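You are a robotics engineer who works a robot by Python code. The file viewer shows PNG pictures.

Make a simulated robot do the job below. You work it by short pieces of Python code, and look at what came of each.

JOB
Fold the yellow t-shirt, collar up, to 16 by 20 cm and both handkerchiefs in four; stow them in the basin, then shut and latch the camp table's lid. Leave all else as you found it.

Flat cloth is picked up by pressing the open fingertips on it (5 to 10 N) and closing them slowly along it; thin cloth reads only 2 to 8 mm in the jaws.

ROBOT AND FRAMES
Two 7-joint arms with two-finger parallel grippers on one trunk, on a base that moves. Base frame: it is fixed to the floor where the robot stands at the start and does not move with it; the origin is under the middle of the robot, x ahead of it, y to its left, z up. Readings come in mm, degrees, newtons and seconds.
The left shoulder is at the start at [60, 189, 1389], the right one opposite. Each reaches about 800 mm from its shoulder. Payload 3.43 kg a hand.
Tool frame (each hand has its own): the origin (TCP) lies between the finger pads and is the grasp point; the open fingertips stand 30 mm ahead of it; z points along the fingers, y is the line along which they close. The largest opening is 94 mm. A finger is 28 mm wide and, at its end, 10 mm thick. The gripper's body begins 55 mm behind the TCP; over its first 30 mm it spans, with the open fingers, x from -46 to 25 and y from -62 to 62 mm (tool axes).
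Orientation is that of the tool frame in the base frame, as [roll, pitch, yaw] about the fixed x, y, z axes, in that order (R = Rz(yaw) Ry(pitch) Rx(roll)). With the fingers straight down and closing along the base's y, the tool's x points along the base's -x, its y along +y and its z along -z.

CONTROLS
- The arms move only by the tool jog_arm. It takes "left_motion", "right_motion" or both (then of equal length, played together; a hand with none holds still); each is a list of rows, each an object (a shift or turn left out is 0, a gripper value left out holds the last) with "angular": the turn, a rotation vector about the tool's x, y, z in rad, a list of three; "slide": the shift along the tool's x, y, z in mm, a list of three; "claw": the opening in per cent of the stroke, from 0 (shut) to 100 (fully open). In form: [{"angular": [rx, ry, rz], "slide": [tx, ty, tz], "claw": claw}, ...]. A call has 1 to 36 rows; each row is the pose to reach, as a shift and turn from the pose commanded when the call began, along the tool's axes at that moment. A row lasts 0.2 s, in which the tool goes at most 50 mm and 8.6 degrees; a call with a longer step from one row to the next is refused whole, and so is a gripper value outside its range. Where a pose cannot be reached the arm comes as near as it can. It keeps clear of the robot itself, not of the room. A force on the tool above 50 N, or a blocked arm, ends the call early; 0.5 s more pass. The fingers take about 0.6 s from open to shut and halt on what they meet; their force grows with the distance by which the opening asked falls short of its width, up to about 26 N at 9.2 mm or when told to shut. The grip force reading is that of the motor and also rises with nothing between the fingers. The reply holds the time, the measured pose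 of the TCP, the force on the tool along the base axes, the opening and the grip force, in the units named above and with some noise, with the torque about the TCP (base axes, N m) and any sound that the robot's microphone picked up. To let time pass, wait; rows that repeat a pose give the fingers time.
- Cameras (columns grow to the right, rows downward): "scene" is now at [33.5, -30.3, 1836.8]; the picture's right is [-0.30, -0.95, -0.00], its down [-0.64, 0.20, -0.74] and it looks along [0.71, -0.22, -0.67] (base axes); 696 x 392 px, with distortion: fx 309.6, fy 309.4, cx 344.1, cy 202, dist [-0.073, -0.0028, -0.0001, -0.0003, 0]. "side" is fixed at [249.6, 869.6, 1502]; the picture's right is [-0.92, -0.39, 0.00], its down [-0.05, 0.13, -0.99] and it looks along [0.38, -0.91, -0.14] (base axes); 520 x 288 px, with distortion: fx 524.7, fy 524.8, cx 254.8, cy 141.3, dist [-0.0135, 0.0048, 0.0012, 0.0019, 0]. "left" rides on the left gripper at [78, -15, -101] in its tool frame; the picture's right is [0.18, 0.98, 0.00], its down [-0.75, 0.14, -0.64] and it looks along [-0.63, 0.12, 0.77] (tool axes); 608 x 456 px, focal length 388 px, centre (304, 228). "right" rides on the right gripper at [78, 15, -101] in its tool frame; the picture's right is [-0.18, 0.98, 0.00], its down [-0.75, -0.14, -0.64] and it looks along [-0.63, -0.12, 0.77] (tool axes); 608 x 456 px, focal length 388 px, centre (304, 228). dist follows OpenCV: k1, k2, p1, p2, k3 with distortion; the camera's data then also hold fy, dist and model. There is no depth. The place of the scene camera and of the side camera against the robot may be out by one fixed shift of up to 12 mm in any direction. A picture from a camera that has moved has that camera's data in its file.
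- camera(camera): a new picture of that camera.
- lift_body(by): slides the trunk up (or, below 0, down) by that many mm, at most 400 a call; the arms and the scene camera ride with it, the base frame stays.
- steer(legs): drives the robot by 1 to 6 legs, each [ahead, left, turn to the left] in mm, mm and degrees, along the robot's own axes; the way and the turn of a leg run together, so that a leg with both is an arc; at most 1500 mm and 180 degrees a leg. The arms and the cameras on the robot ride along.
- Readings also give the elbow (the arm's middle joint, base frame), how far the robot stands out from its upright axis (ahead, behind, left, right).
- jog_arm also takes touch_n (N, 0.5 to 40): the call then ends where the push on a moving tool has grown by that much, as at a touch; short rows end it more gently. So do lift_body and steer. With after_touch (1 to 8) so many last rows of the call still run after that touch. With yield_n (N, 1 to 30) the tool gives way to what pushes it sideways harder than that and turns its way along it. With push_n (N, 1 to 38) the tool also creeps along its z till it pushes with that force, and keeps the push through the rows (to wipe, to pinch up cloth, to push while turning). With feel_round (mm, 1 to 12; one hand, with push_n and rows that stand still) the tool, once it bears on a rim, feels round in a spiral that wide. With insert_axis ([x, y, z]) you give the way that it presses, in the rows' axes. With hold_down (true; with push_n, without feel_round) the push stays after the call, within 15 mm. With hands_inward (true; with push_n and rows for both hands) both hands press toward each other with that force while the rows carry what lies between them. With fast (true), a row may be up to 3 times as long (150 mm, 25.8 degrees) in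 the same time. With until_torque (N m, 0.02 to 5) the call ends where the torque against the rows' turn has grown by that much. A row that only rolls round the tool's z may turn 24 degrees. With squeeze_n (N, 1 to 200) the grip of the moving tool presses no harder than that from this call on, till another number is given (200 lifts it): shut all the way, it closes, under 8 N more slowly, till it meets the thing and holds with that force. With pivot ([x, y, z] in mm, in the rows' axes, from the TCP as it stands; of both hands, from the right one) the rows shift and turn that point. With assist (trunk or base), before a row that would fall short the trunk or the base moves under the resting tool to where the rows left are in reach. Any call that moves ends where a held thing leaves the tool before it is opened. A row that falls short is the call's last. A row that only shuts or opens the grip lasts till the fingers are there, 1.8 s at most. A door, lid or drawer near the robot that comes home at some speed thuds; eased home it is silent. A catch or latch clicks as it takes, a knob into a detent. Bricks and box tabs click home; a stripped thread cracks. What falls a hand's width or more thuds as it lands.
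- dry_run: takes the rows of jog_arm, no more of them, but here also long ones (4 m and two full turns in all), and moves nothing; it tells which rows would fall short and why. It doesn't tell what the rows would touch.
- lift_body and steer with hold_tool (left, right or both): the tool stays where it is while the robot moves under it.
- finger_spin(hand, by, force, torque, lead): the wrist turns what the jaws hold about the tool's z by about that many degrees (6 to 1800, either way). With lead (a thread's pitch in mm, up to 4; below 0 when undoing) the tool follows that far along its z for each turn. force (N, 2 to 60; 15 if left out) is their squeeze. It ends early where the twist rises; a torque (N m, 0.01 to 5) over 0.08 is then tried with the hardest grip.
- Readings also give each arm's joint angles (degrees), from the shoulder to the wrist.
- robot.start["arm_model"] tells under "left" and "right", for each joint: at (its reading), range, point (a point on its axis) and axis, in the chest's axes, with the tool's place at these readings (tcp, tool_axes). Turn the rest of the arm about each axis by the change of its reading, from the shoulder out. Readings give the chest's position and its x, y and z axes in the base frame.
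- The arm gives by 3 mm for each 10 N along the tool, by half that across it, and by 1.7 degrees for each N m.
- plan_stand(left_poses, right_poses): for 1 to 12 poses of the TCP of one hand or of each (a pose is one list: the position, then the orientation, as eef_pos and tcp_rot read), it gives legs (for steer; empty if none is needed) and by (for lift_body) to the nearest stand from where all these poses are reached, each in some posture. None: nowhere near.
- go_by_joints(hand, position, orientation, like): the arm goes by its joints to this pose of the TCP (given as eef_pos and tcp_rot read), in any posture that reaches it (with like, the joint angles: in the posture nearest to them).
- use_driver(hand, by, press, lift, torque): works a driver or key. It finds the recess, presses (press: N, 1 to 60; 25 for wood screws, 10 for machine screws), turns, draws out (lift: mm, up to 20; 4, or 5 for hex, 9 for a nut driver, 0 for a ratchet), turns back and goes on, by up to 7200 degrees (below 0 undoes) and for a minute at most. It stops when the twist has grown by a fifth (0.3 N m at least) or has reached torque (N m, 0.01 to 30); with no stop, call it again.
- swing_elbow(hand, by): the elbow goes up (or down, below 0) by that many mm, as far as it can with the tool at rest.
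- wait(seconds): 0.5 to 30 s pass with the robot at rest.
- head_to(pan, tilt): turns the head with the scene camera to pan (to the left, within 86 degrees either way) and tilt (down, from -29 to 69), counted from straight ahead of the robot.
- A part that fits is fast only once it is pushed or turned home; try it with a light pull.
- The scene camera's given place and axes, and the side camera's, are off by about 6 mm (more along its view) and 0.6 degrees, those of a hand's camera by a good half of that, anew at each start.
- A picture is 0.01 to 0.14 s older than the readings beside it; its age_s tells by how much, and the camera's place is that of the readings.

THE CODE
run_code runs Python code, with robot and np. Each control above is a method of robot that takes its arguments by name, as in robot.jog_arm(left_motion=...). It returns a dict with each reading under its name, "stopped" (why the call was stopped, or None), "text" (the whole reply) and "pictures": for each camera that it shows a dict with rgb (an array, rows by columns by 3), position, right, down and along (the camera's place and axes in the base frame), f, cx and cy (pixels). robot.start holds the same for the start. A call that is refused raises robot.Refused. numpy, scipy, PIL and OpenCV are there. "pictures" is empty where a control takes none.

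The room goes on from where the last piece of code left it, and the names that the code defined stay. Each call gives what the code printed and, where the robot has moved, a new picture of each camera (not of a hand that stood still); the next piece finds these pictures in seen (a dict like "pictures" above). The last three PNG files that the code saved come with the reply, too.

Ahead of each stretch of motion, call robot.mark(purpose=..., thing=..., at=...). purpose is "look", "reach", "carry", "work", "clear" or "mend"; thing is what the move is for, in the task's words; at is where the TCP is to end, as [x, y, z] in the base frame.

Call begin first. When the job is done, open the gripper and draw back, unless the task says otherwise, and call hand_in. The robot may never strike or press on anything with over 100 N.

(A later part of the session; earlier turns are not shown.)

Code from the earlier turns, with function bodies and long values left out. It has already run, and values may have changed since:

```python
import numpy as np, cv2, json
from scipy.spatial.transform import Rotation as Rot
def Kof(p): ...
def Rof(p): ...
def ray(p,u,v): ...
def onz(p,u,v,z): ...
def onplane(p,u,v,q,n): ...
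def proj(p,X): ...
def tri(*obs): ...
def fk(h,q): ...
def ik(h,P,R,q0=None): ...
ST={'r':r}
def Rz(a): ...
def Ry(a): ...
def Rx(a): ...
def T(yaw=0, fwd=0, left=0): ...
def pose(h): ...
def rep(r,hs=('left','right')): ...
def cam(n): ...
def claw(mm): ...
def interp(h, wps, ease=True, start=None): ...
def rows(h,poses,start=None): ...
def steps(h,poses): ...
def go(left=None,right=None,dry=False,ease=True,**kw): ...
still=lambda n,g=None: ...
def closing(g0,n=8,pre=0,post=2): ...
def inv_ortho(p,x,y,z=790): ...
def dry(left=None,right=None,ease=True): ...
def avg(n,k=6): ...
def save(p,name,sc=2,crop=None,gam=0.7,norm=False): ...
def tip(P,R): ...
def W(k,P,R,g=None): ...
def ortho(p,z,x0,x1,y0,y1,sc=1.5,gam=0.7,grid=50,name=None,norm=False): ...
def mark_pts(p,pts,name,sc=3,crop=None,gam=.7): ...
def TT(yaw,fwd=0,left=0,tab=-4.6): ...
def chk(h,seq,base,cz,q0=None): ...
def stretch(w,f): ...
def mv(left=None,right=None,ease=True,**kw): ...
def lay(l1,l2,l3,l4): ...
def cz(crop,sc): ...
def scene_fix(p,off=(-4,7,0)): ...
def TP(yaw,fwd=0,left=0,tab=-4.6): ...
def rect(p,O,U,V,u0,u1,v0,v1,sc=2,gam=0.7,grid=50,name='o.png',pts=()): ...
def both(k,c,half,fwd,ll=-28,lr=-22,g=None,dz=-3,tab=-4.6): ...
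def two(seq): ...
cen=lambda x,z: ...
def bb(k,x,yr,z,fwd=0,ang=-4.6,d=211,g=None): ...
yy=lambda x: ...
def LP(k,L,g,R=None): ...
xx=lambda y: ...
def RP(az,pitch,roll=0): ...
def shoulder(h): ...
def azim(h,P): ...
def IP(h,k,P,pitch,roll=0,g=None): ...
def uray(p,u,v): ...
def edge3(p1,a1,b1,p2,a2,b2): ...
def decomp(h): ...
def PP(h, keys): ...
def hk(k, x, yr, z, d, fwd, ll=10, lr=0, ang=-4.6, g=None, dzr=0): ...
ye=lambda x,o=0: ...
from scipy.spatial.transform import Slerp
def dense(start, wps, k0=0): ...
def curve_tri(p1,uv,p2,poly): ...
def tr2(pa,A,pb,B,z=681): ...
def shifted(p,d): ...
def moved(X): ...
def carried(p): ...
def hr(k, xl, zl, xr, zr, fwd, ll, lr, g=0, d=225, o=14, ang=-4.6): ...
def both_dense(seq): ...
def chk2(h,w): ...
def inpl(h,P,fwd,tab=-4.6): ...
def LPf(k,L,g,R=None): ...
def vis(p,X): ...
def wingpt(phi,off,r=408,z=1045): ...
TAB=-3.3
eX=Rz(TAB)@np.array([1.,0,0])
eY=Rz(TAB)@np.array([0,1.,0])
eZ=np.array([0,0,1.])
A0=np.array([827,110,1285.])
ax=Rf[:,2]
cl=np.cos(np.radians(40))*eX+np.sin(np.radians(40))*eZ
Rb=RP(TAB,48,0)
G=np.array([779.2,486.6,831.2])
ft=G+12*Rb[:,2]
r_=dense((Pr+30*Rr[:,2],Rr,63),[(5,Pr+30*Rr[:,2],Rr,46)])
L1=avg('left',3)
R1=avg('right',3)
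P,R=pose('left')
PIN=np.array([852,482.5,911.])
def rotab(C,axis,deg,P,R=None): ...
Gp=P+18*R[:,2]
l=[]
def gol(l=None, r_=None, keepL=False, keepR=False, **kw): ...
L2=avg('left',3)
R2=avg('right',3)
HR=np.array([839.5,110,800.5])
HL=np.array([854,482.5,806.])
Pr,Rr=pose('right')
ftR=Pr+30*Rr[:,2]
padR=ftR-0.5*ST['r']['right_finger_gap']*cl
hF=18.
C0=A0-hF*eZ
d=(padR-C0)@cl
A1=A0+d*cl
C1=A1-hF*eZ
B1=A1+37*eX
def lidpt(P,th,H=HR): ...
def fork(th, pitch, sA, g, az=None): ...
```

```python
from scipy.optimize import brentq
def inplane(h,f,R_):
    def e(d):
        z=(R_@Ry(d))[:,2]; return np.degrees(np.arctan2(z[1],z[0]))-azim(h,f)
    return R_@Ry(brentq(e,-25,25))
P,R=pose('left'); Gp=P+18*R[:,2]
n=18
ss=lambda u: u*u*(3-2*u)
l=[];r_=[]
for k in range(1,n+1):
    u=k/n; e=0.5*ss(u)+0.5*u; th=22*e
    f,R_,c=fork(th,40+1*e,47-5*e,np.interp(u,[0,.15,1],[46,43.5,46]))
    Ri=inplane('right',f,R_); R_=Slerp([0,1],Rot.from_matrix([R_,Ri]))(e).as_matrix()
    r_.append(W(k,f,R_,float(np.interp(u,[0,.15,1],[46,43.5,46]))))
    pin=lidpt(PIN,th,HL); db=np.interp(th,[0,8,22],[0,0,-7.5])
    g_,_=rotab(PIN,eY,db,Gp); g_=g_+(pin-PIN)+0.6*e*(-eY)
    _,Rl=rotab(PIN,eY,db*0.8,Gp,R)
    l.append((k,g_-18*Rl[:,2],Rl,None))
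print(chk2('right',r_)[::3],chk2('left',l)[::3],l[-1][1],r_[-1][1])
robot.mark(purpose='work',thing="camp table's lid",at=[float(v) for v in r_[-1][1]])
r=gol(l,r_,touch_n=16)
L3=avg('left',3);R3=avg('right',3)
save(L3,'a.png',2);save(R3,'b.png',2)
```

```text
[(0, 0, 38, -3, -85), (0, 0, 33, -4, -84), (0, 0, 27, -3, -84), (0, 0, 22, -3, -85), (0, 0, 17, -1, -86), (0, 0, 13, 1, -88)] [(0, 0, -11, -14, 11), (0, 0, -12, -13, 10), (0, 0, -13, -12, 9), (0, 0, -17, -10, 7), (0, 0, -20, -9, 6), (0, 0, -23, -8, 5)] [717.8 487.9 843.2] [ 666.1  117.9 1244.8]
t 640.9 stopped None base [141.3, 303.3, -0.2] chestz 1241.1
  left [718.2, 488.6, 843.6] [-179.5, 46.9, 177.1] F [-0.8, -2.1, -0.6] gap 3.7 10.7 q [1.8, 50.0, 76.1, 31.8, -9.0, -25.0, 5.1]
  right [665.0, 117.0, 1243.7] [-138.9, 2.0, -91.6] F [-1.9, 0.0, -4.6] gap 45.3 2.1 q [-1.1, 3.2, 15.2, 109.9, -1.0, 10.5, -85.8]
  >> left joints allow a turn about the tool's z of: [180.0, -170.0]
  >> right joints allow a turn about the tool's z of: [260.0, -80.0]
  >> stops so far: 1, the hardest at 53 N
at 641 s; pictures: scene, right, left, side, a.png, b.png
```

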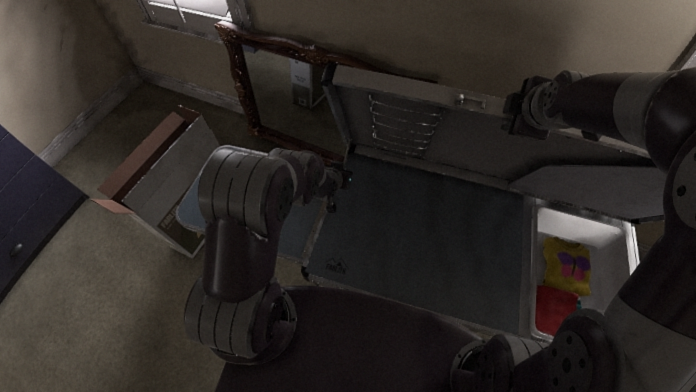

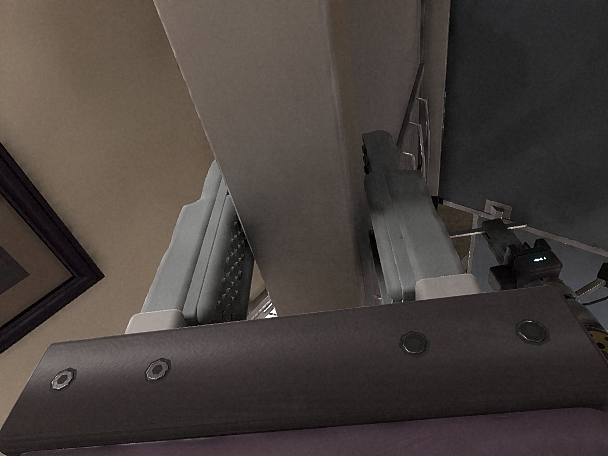

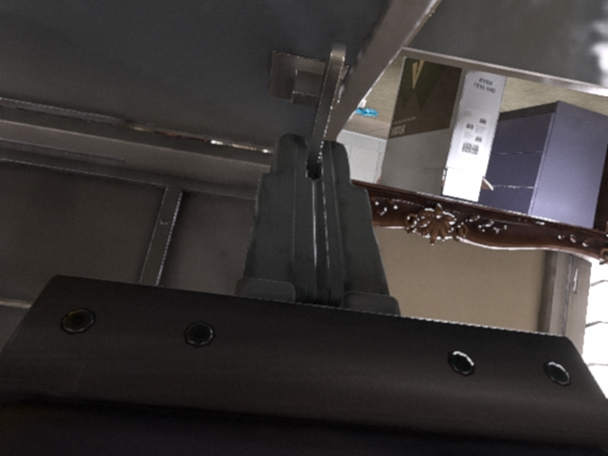

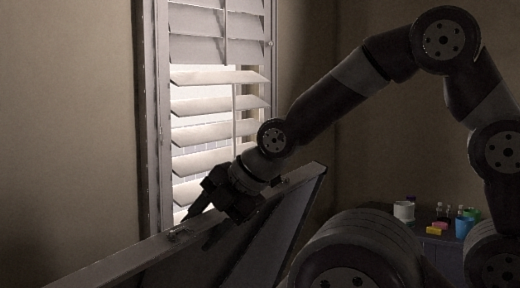

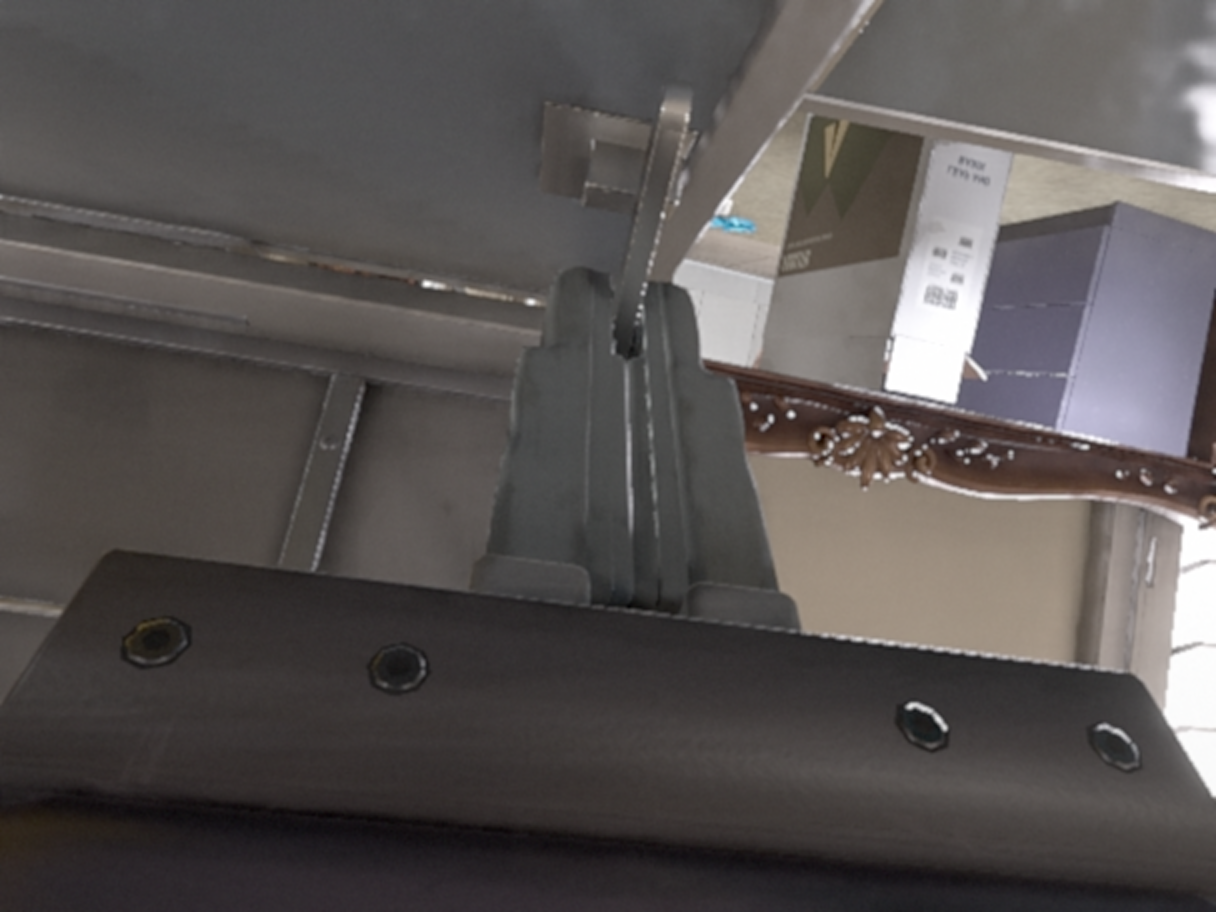

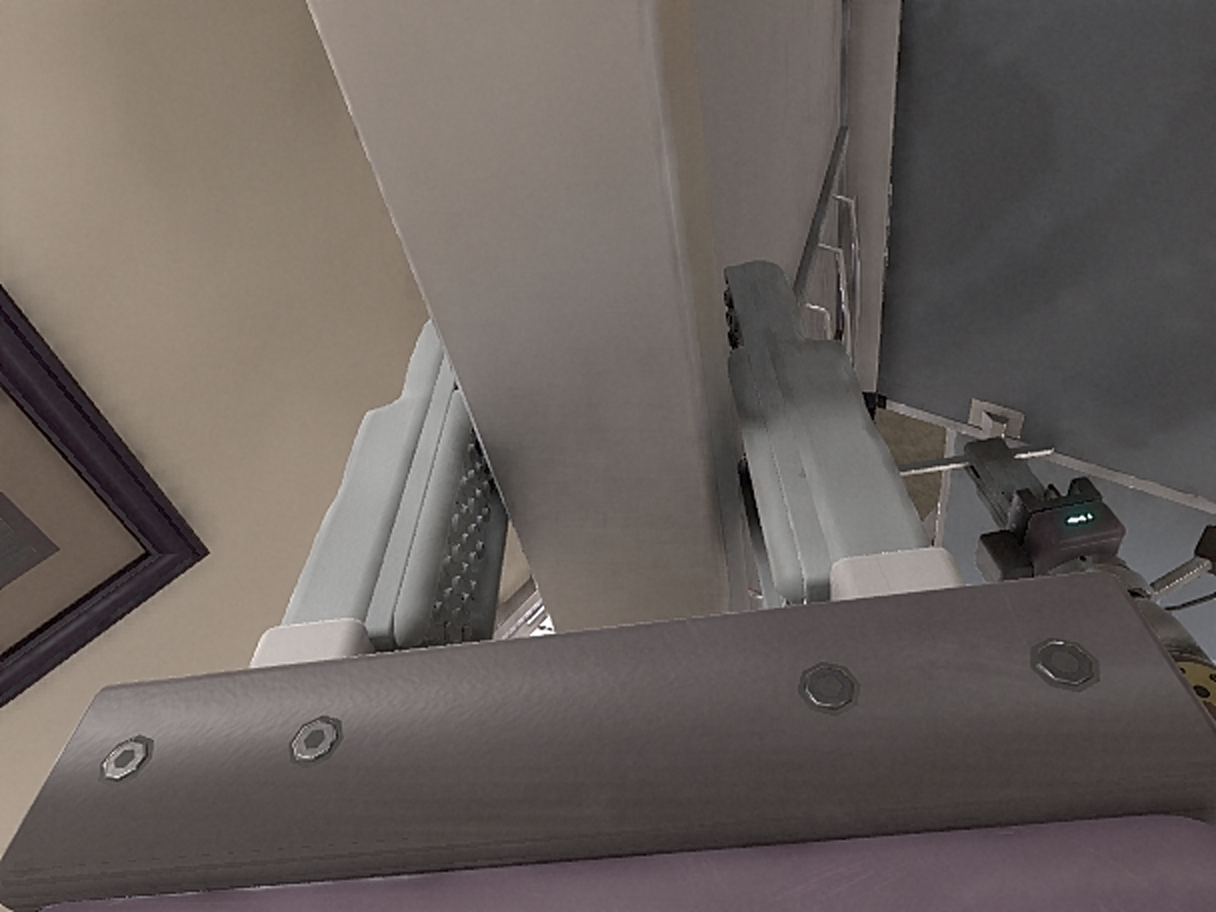

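```python
S3=avg('scene',6)
save(S3,'a.png',5,crop=(440,60,696,260),gam=0.6,norm=True)
save(S3,'b.png',14,crop=(440,80,510,125),gam=0.7,norm=True)
P,R=pose('left'); f0=P+30*R[:,2]
n=20
Rl=RP(-8,55,0)
l=dense((f0,R,3.7),[(2,f0,R,24),(5,f0-45*R[:,2],R,30),(12,np.array([600,570,915.]),RP(2,52,0),30),(n,np.array([545,610,935.]),RP(-3,55,0),30)])
r_=[]
Pr,Rr=pose('right')
for k in range(1,n+1):
    u=max(0,(k-4)/(n-4)); e=0.5*ss(u)+0.5*u; th=22+21*e
    g=46+16*e
    f,R_,c=fork(th,41+10*e,42-6*e,g)
    r_.append(W(k,f,inplane('right',f,R_),g))
print(chk2('right',r_)[::2],chk2('left',l)[::2],c)
print(dry(l,r_,False))
```

```text
[(0, 0, 11, 2, -90), (0, 0, 11, 2, -90), (0, 0, 10, 3, -90), (0, 0, 6, 5, -92), (0, 0, 2, 12, -100), (0, 0, -4, -8, -79), (0, 0, -10, -4, -83), (0, 0, -17, -3, -85), (0, 0, -23, -2, -85), (0, 0, -28, -2, -85)] [(0, 0, -24, -8, 5), (0, 0, -25, -8, 4), (0, 0, -28, -8, 4), (0, 0, -33, -7, 3), (0, 0, -39, -11, 3), (0, 0, -45, -16, 2), (0, 0, -49, -21, 1), (0, 0, -52, -29, 1), (0, 0, -53, -36, 0), (0, 0, -55, -41, 0)] 22.85496563928086
True
at 641 s; pictures: scene, side, a.png, b.png
```

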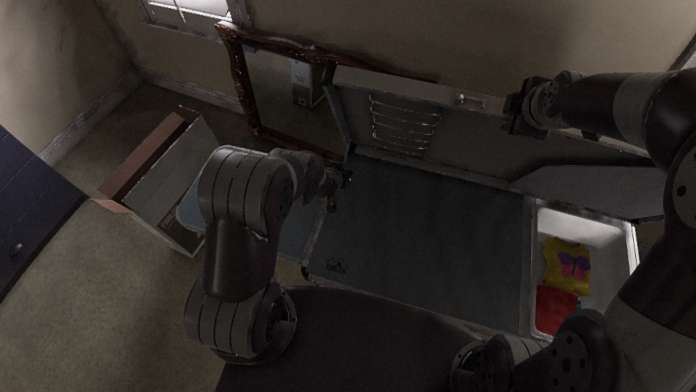

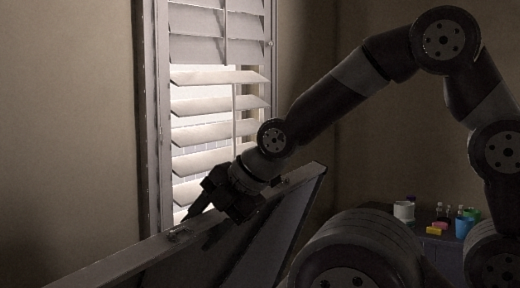

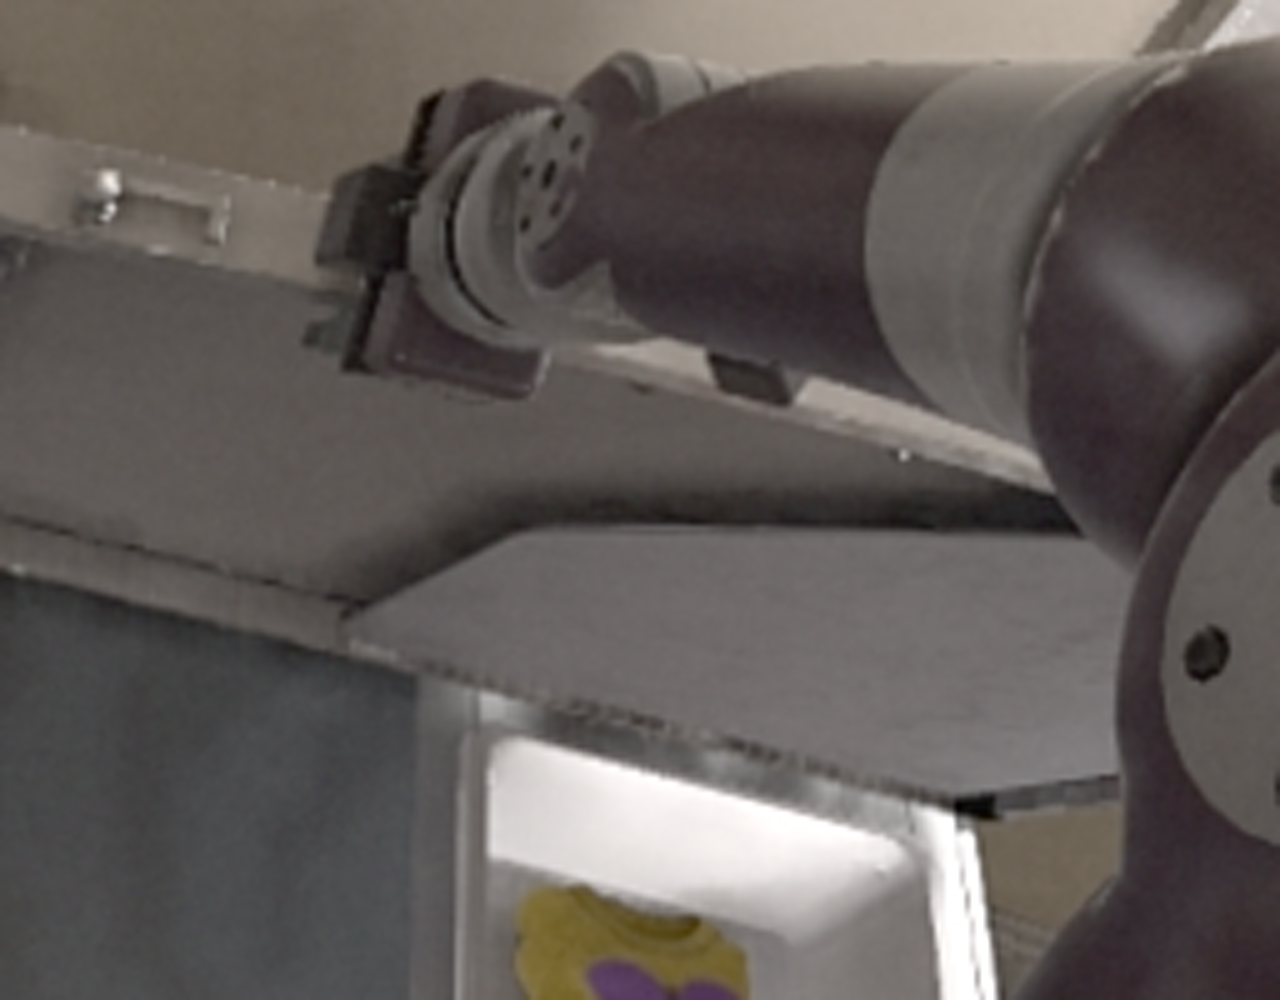

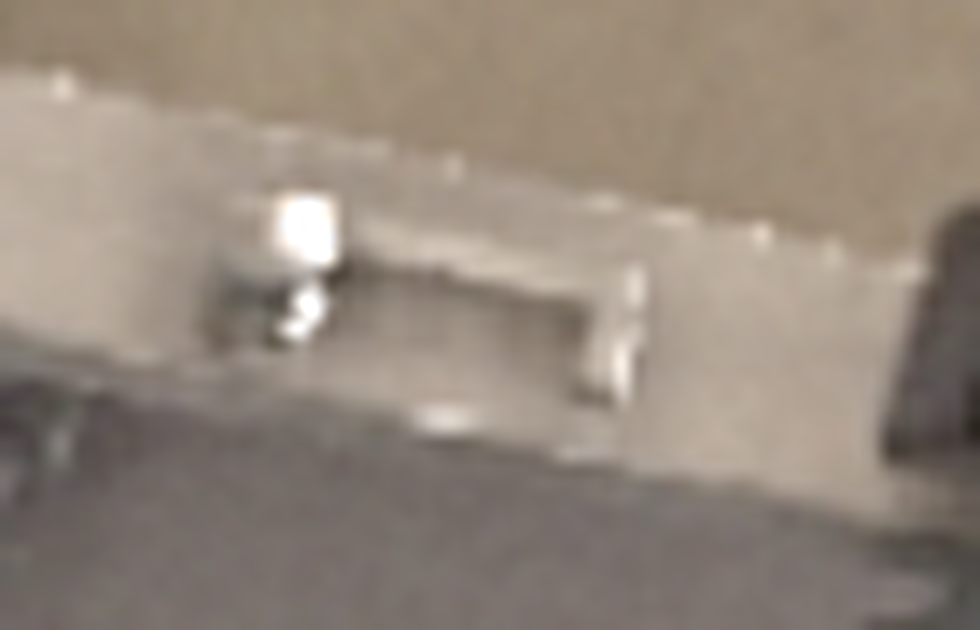

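```python
robot.mark(purpose='work',thing="camp table's lid",at=[float(v) for v in r_[-1][1]])
r=gol(l,r_)
L4=avg('left',3);R4=avg('right',3);S4=avg('scene',4)
save(R4,'a.png',2);save(S4,'b.png',2,gam=0.6)
```

```text
t 645.4 stopped None base [141.3, 303.3, -0.2] chestz 1245.0
  left [519.7, 612.9, 952.3] [179.6, 55.5, 176.6] F [0.3, 0.4, 0.2] gap 30.7 0.0 q [42.3, 14.4, 84.0, 87.6, -42.5, -59.9, -5.2]
  right [521.4, 125.9, 1162.9] [-129.2, 3.3, -89.7] F [-3.7, 0.6, -7.1] gap 62.3 3.9 q [-2.4, -18.1, 37.0, 141.2, -1.1, -31.0, -85.2]
  >> left joints allow a turn about the tool's z of: [170.0, -190.0]
  >> right joints allow a turn about the tool's z of: [250.0, -80.0]
  >> stops so far: 1, the hardest at 53 N
at 645 s; pictures: scene, right, left, side, a.png, b.png
```

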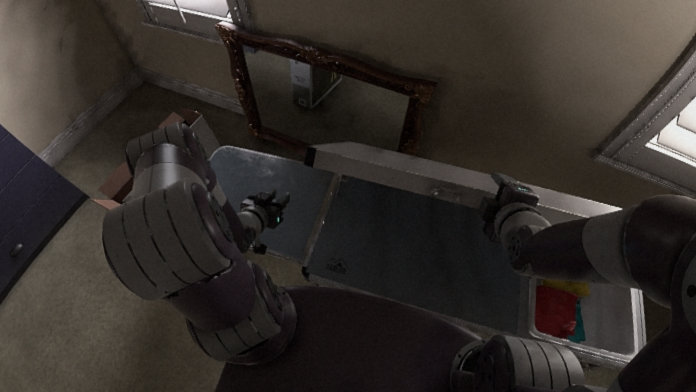

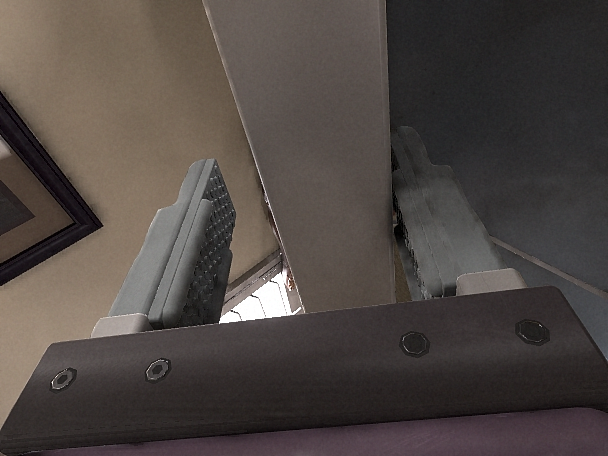

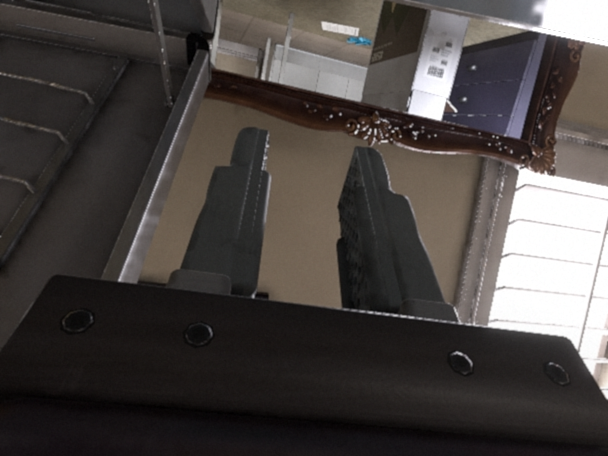

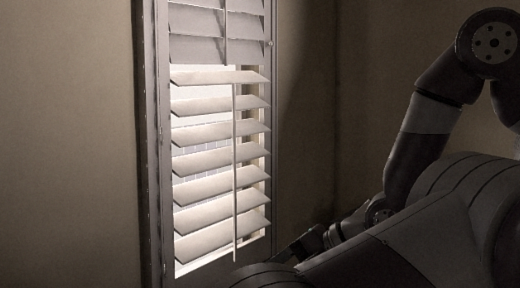

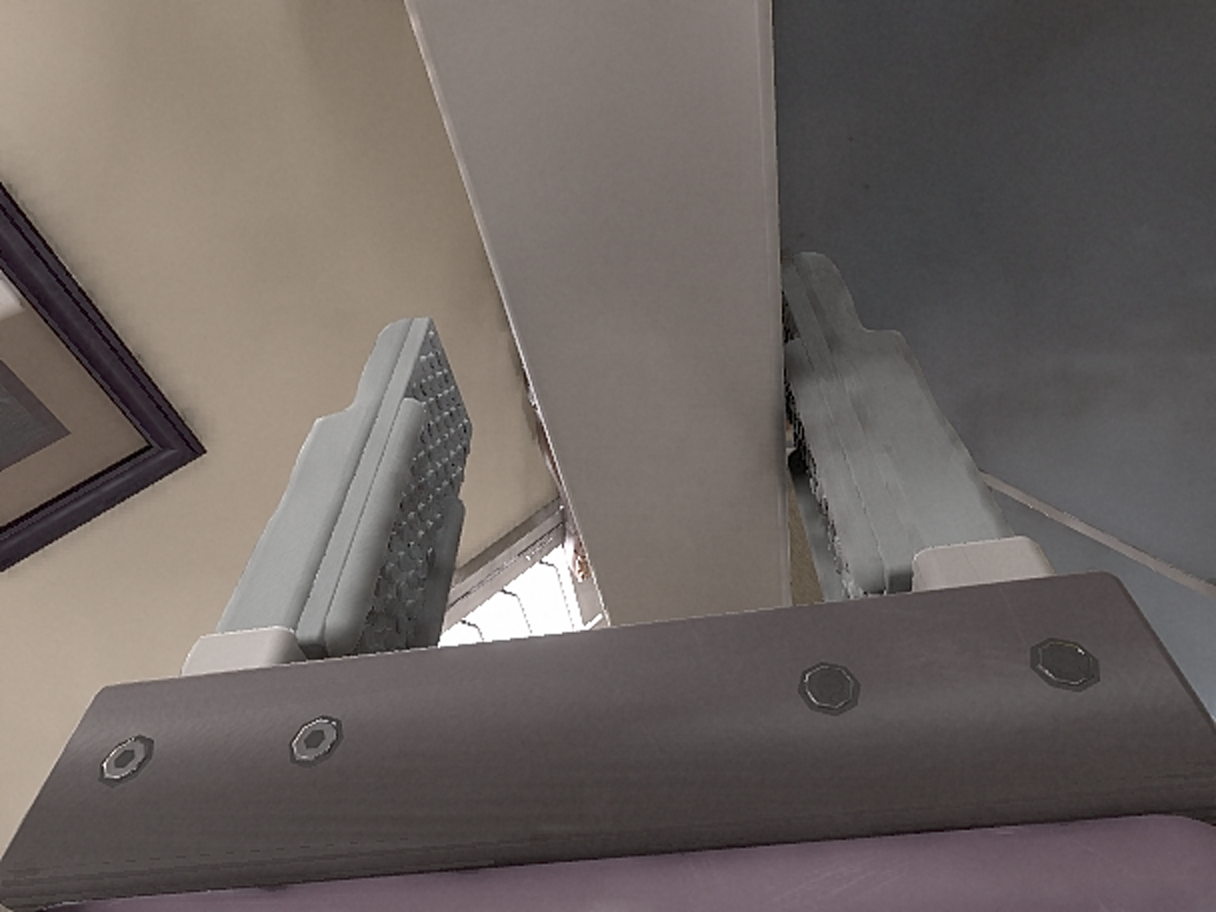

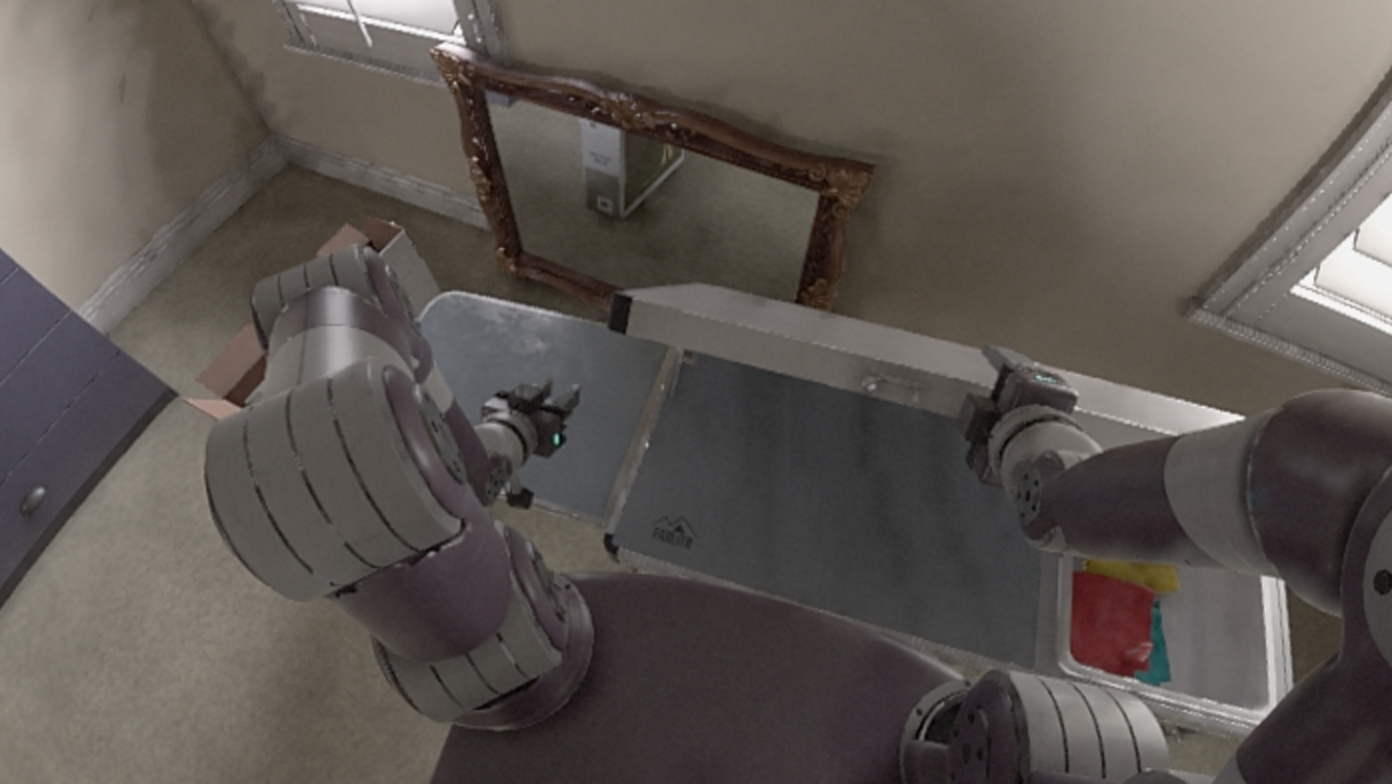

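```python
Pr,Rr=pose('right'); q=np.array(ST['r']['right_joint angles'])
for u in np.linspace(0,1,9):
    b=np.array([141.3,303.3])*(1-u)+np.array([-70,80])*u
    q,e,a=ik('right',Pr-[b[0],b[1],1245],Rr,q); print(np.round(b),round(e),round(a),np.round(q))
for th,p,s,g in [(55,55,32,70),(70,55,30,80),(80,52,28,84),(85,50,25,86),(90,50,0,86)]:
    f,R_,c=fork(th,p,s,g); q,e,a=ik('right',tip(f,R_)-[-70,80,1245],R_,q); print(th,round(e),round(a),np.round(q))
print(ST['r']['left_elbow'],ST['r']['right_elbow'])
```

```text
[141. 303.] 0 0 [ -1. -17.  37. 141.  -3. -31. -84.]
[115. 275.] 0 0 [ -9. -12.  36. 135.   9. -30. -90.]
[ 88. 247.] 0 0 [-15.  -6.  33. 130.  20. -29. -95.]
[ 62. 220.] 0 0 [ -20.    0.   30.  125.   28.  -28. -101.]
[ 36. 192.] 0 0 [ -23.    7.   26.  119.   37.  -26. -106.]
[  9. 164.] 0 0 [ -26.   14.   22.  113.   45.  -25. -113.]
[-17. 136.] 0 0 [ -28.   21.   17.  108.   55.  -24. -122.]
[-44. 108.] 0 0 [ -30.   29.   11.  102.   66.  -22. -132.]
[-70.  80.] 0 0 [ -31.   37.    5.   95.   79.  -22. -145.]
55 0 0 [ -40.   36.   18.  100.   62.  -39. -118.]
70 0 0 [-45.  47.  28.  97.  54. -49. -99.]
80 0 0 [-47.  59.  30.  88.  52. -50. -93.]
85 0 0 [-47.  65.  29.  83.  52. -48. -92.]
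90 0 0 [-50.  70.  30.  81.  53. -50. -90.]
[345.8, 617.0, 1341.9] [237.0, 112.0, 1534.9]
at 645 s; pictures: none, as the robot has not moved
```

```python
robot.mark(purpose='work',thing="camp table's lid",at=[float(v) for v in Pr])
r=rep(robot.steer(legs=[[-210,-224,0]],hold_tool='right'))
L5=avg('left',3);R5=avg('right',3);S5=avg('scene',5)
save(R5,'a.png',2);save(S5,'b.png',2,gam=0.6)
```

```text
t 651.9 stopped None base [-70.2, 75.8, -0.3] chestz 1244.9
  left [309.6, 392.2, 952.0] [179.6, 55.5, 176.7] F [0.0, 0.8, 0.2] gap 30.7 0.1 q [42.3, 14.4, 84.0, 87.6, -42.4, -59.8, -5.2]
  right [522.2, 127.9, 1161.9] [-129.0, 3.1, -89.5] F [-4.9, -2.6, -6.3] gap 62.3 3.8 q [-31.9, 36.3, 5.9, 95.2, 78.2, -22.5, -144.2]
  >> stops so far: 1, the hardest at 53 N
at 652 s; pictures: scene, left, side, a.png, b.png
```

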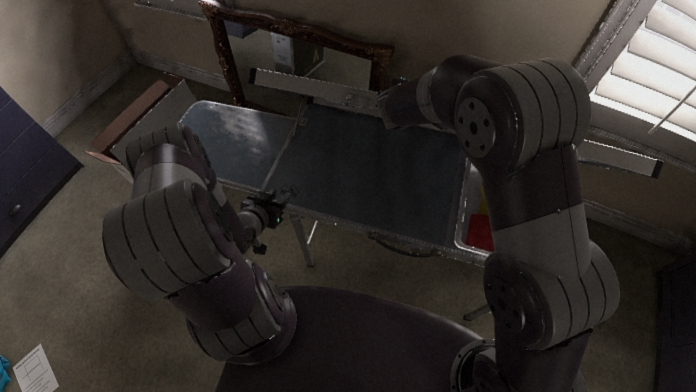

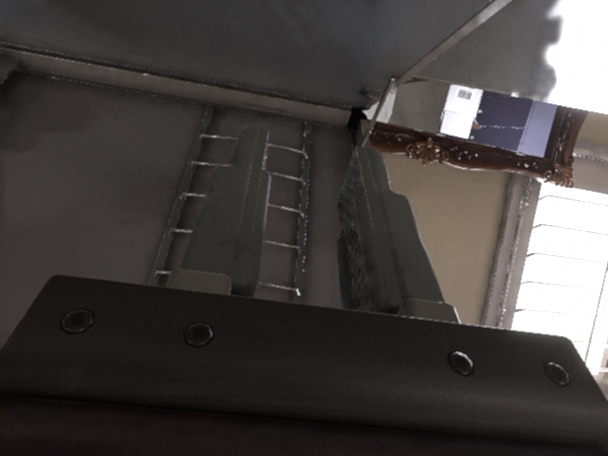

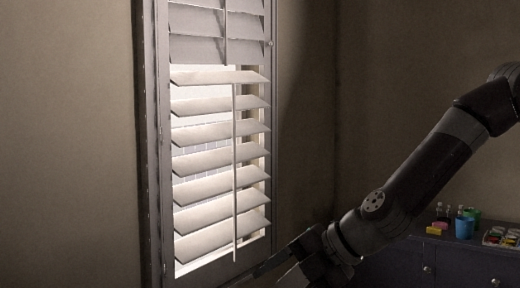

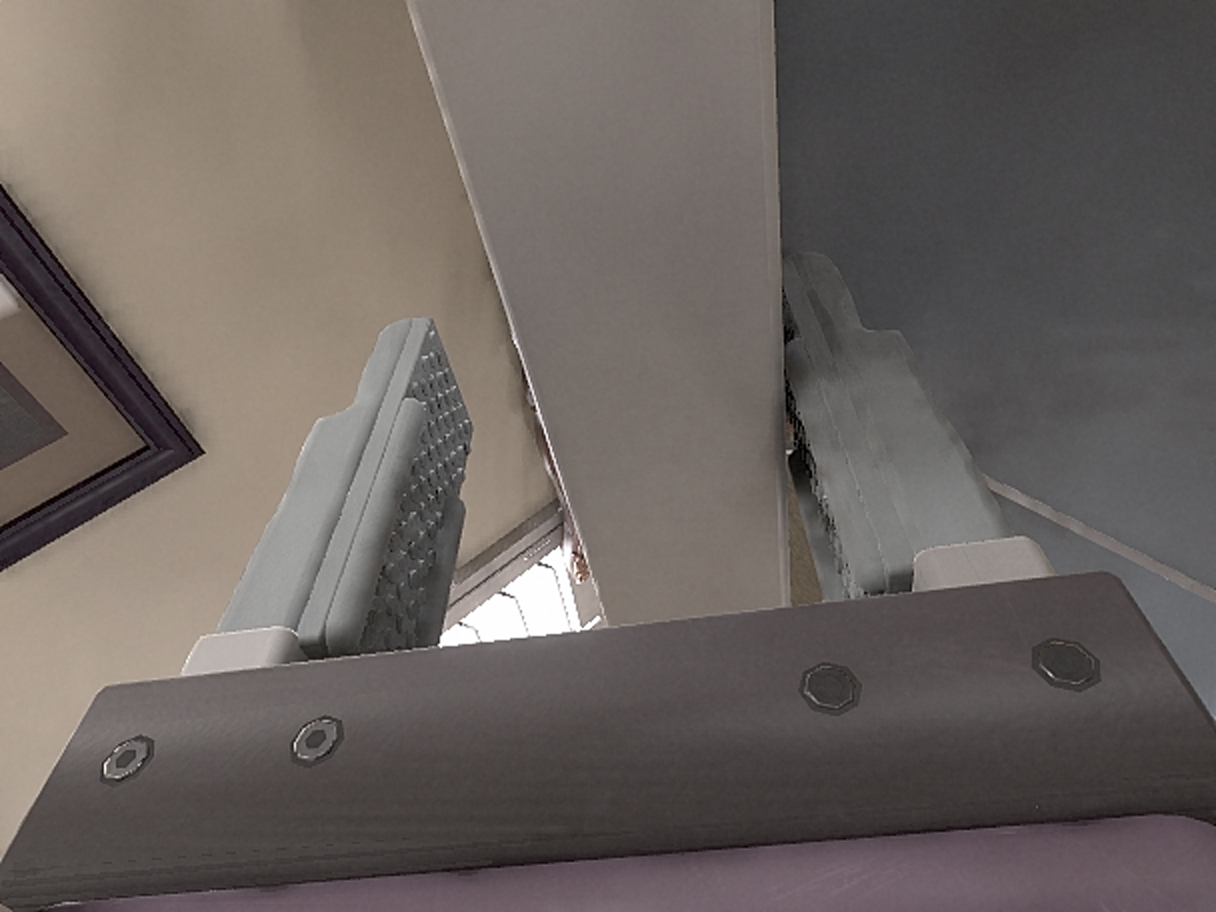

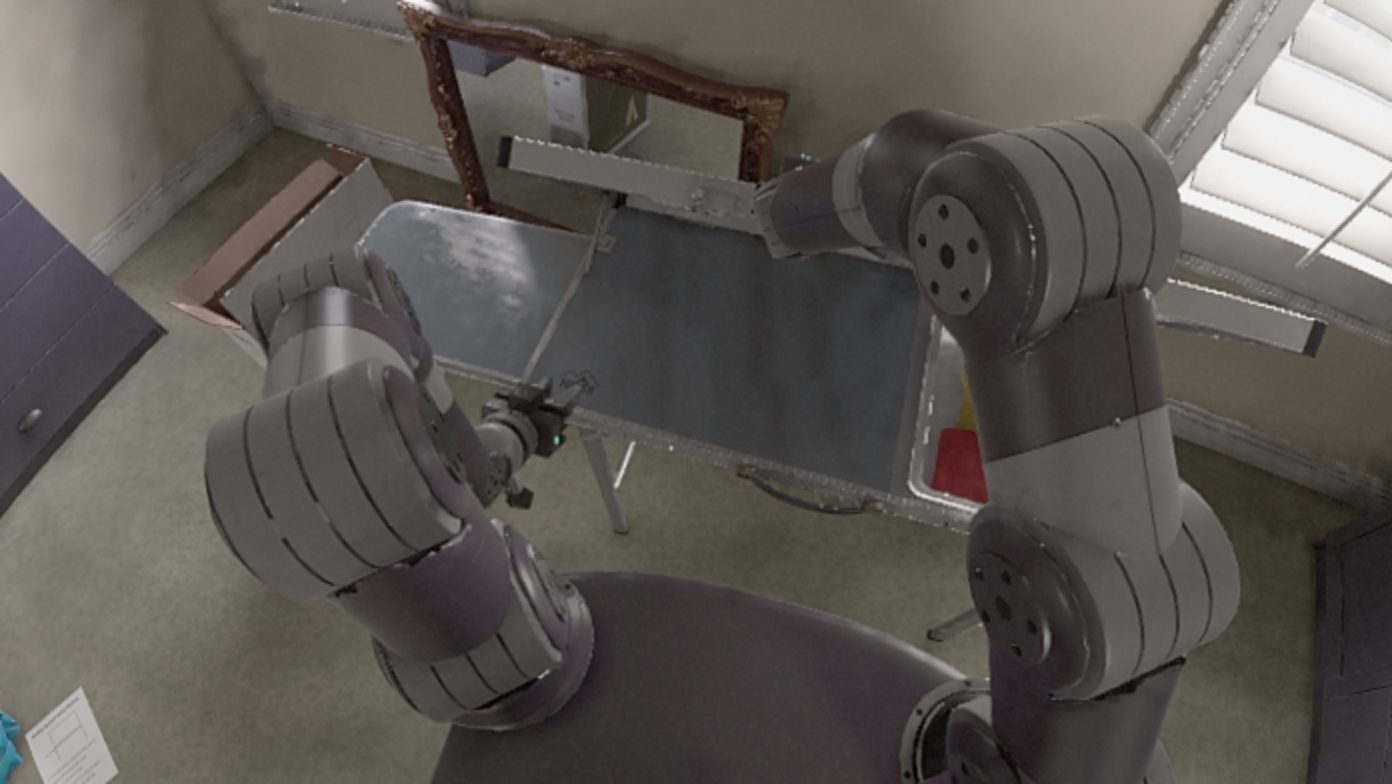

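```python
S5r=scene_fix(S5,(3,8,-5))
ortho(S5r,787.2,250,480,-260,420,sc=2,gam=0.6,grid=50,name='a.png',norm=True)
save(S5,'b.png',7,crop=(290,195,490,280),gam=0.7,norm=True)
# front face rectified
O=np.array([355,110,787.2])
rect(S5r,O,-eY,-eZ,-250,350,-30,80,sc=2.2,gam=0.5,name='c.png')
save(L5,'d.png',5,crop=(300,0,520,160),gam=0.6)
print(S5['position'],L5['position'])
```

```text
[ -52.8   99.1 1665.8] [181.8 384.6 944.6]
at 652 s; pictures: b.png, c.png, d.png
```

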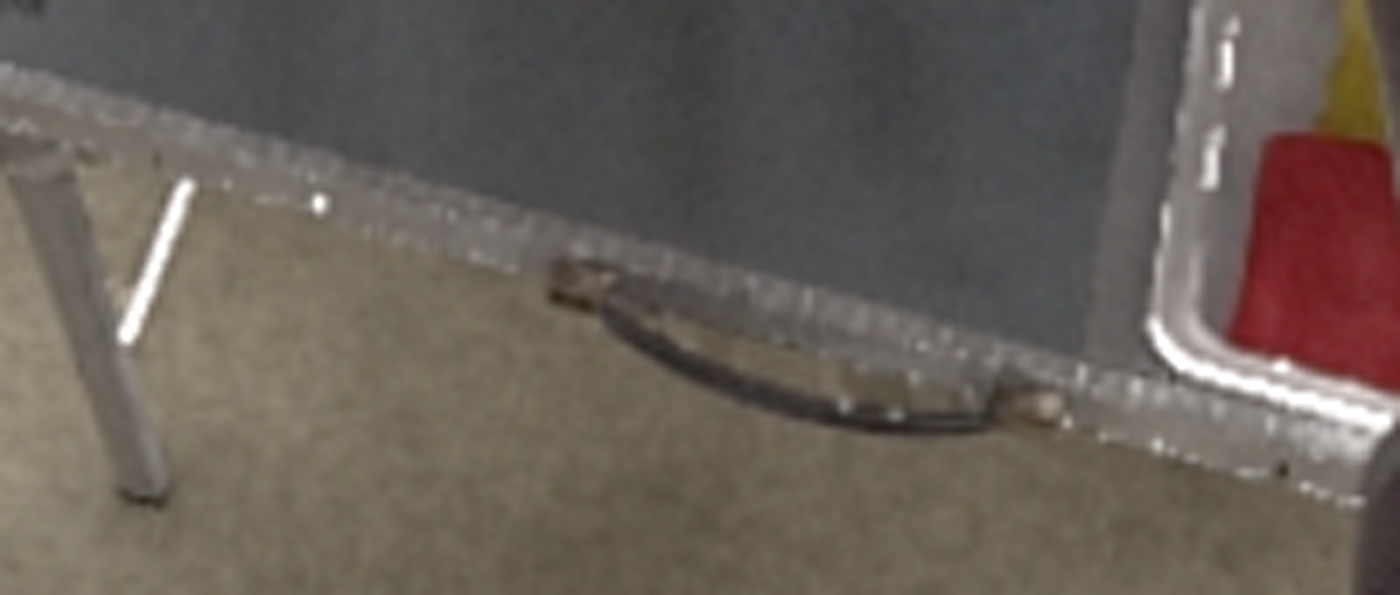

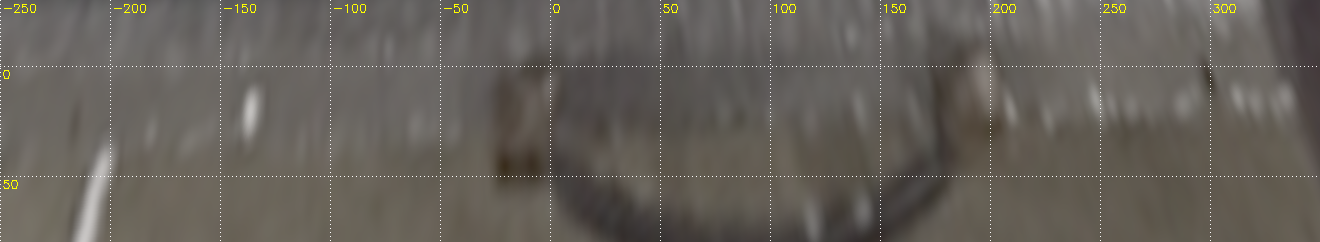

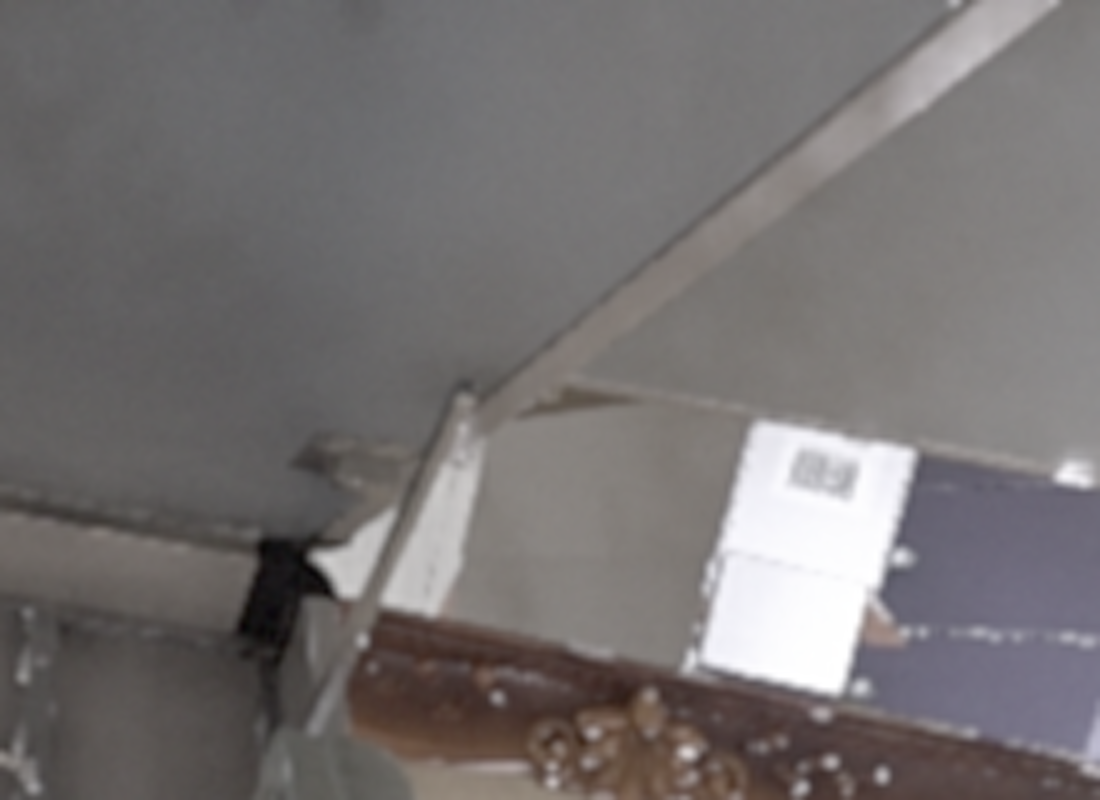

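```python
Pr,Rr=pose('right'); P,R=pose('left')
n=20; r_=[]
f00,R00,_=fork(43,51,36,62); dl=(Pr+30*Rr[:,2])-f00; print('offset',dl)
dR=Rot.from_matrix(R00.T@Rr).as_rotvec()
for k in range(1,n+1):
    u=k/n; e=0.7*ss(u)+0.3*u; th=43+38*e
    g=62+24*min(1,e*1.2)
    f,R_,c=fork(th,51+1*e+5*np.sin(np.pi*e),36-7*e,g)
    r_.append(W(k,f+dl*(1-e),R_@Rot.from_rotvec(dR*(1-e)).as_matrix(),g))
print('upper finger clear',c)
l=dense((P+30*R[:,2],R,30),[(n,np.array([303,272,850.]),RP(-8,40,0),0)])
print(chk2('right',r_)[::3],chk2('left',l)[::3])
robot.mark(purpose='work',thing="camp table's lid",at=[float(v) for v in r_[-1][1]])
r=gol(l,r_)
L6=avg('left',5);R6=avg('right',5);S6=avg('scene',4)
save(R6,'a.png',2);save(L6,'b.png',2,gam=0.6)
```

```text
offset [-0.5  2.9 -0. ]
upper finger clear 24.157815826843894
[(0, 0, -23, 77, -143), (0, 0, -28, 65, -128), (0, 0, -37, 56, -114), (0, 0, -45, 53, -104), (0, 0, -49, 52, -98), (0, 0, -50, 53, -95), (0, 0, -50, 53, -94)] [(0, 0, -58, -42, -4), (0, 0, -57, -40, -5), (0, 0, -56, -35, -6), (0, 0, -57, -29, -7), (0, 0, -57, -22, -7), (0, 0, -57, -17, -6), (0, 0, -54, -14, -5)]
t 656.2 stopped None base [-70.1, 75.9, -0.3] chestz 1243.1
  left [284.1, 275.3, 872.7] [179.7, 40.1, 171.6] F [0.1, 0.9, -0.1] gap 0.0 0.0 q [9.1, 26.3, 83.8, 87.2, -12.8, -56.8, -6.3]
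  right [387.2, 135.8, 893.7] [-127.6, 0.0, -93.3] F [-2.2, -1.8, -10.5] gap 87.4 5.1 q [-47.9, 59.3, 31.3, 86.3, 52.9, -50.6, -93.0]
  >> left joints allow a turn about the tool's z of: [160.0, -180.0]
  >> right joints allow a turn about the tool's z of: [290.0, -80.0]
  >> stops so far: 1, the hardest at 53 N
at 656 s; pictures: scene, right, left, side, a.png, b.png
```

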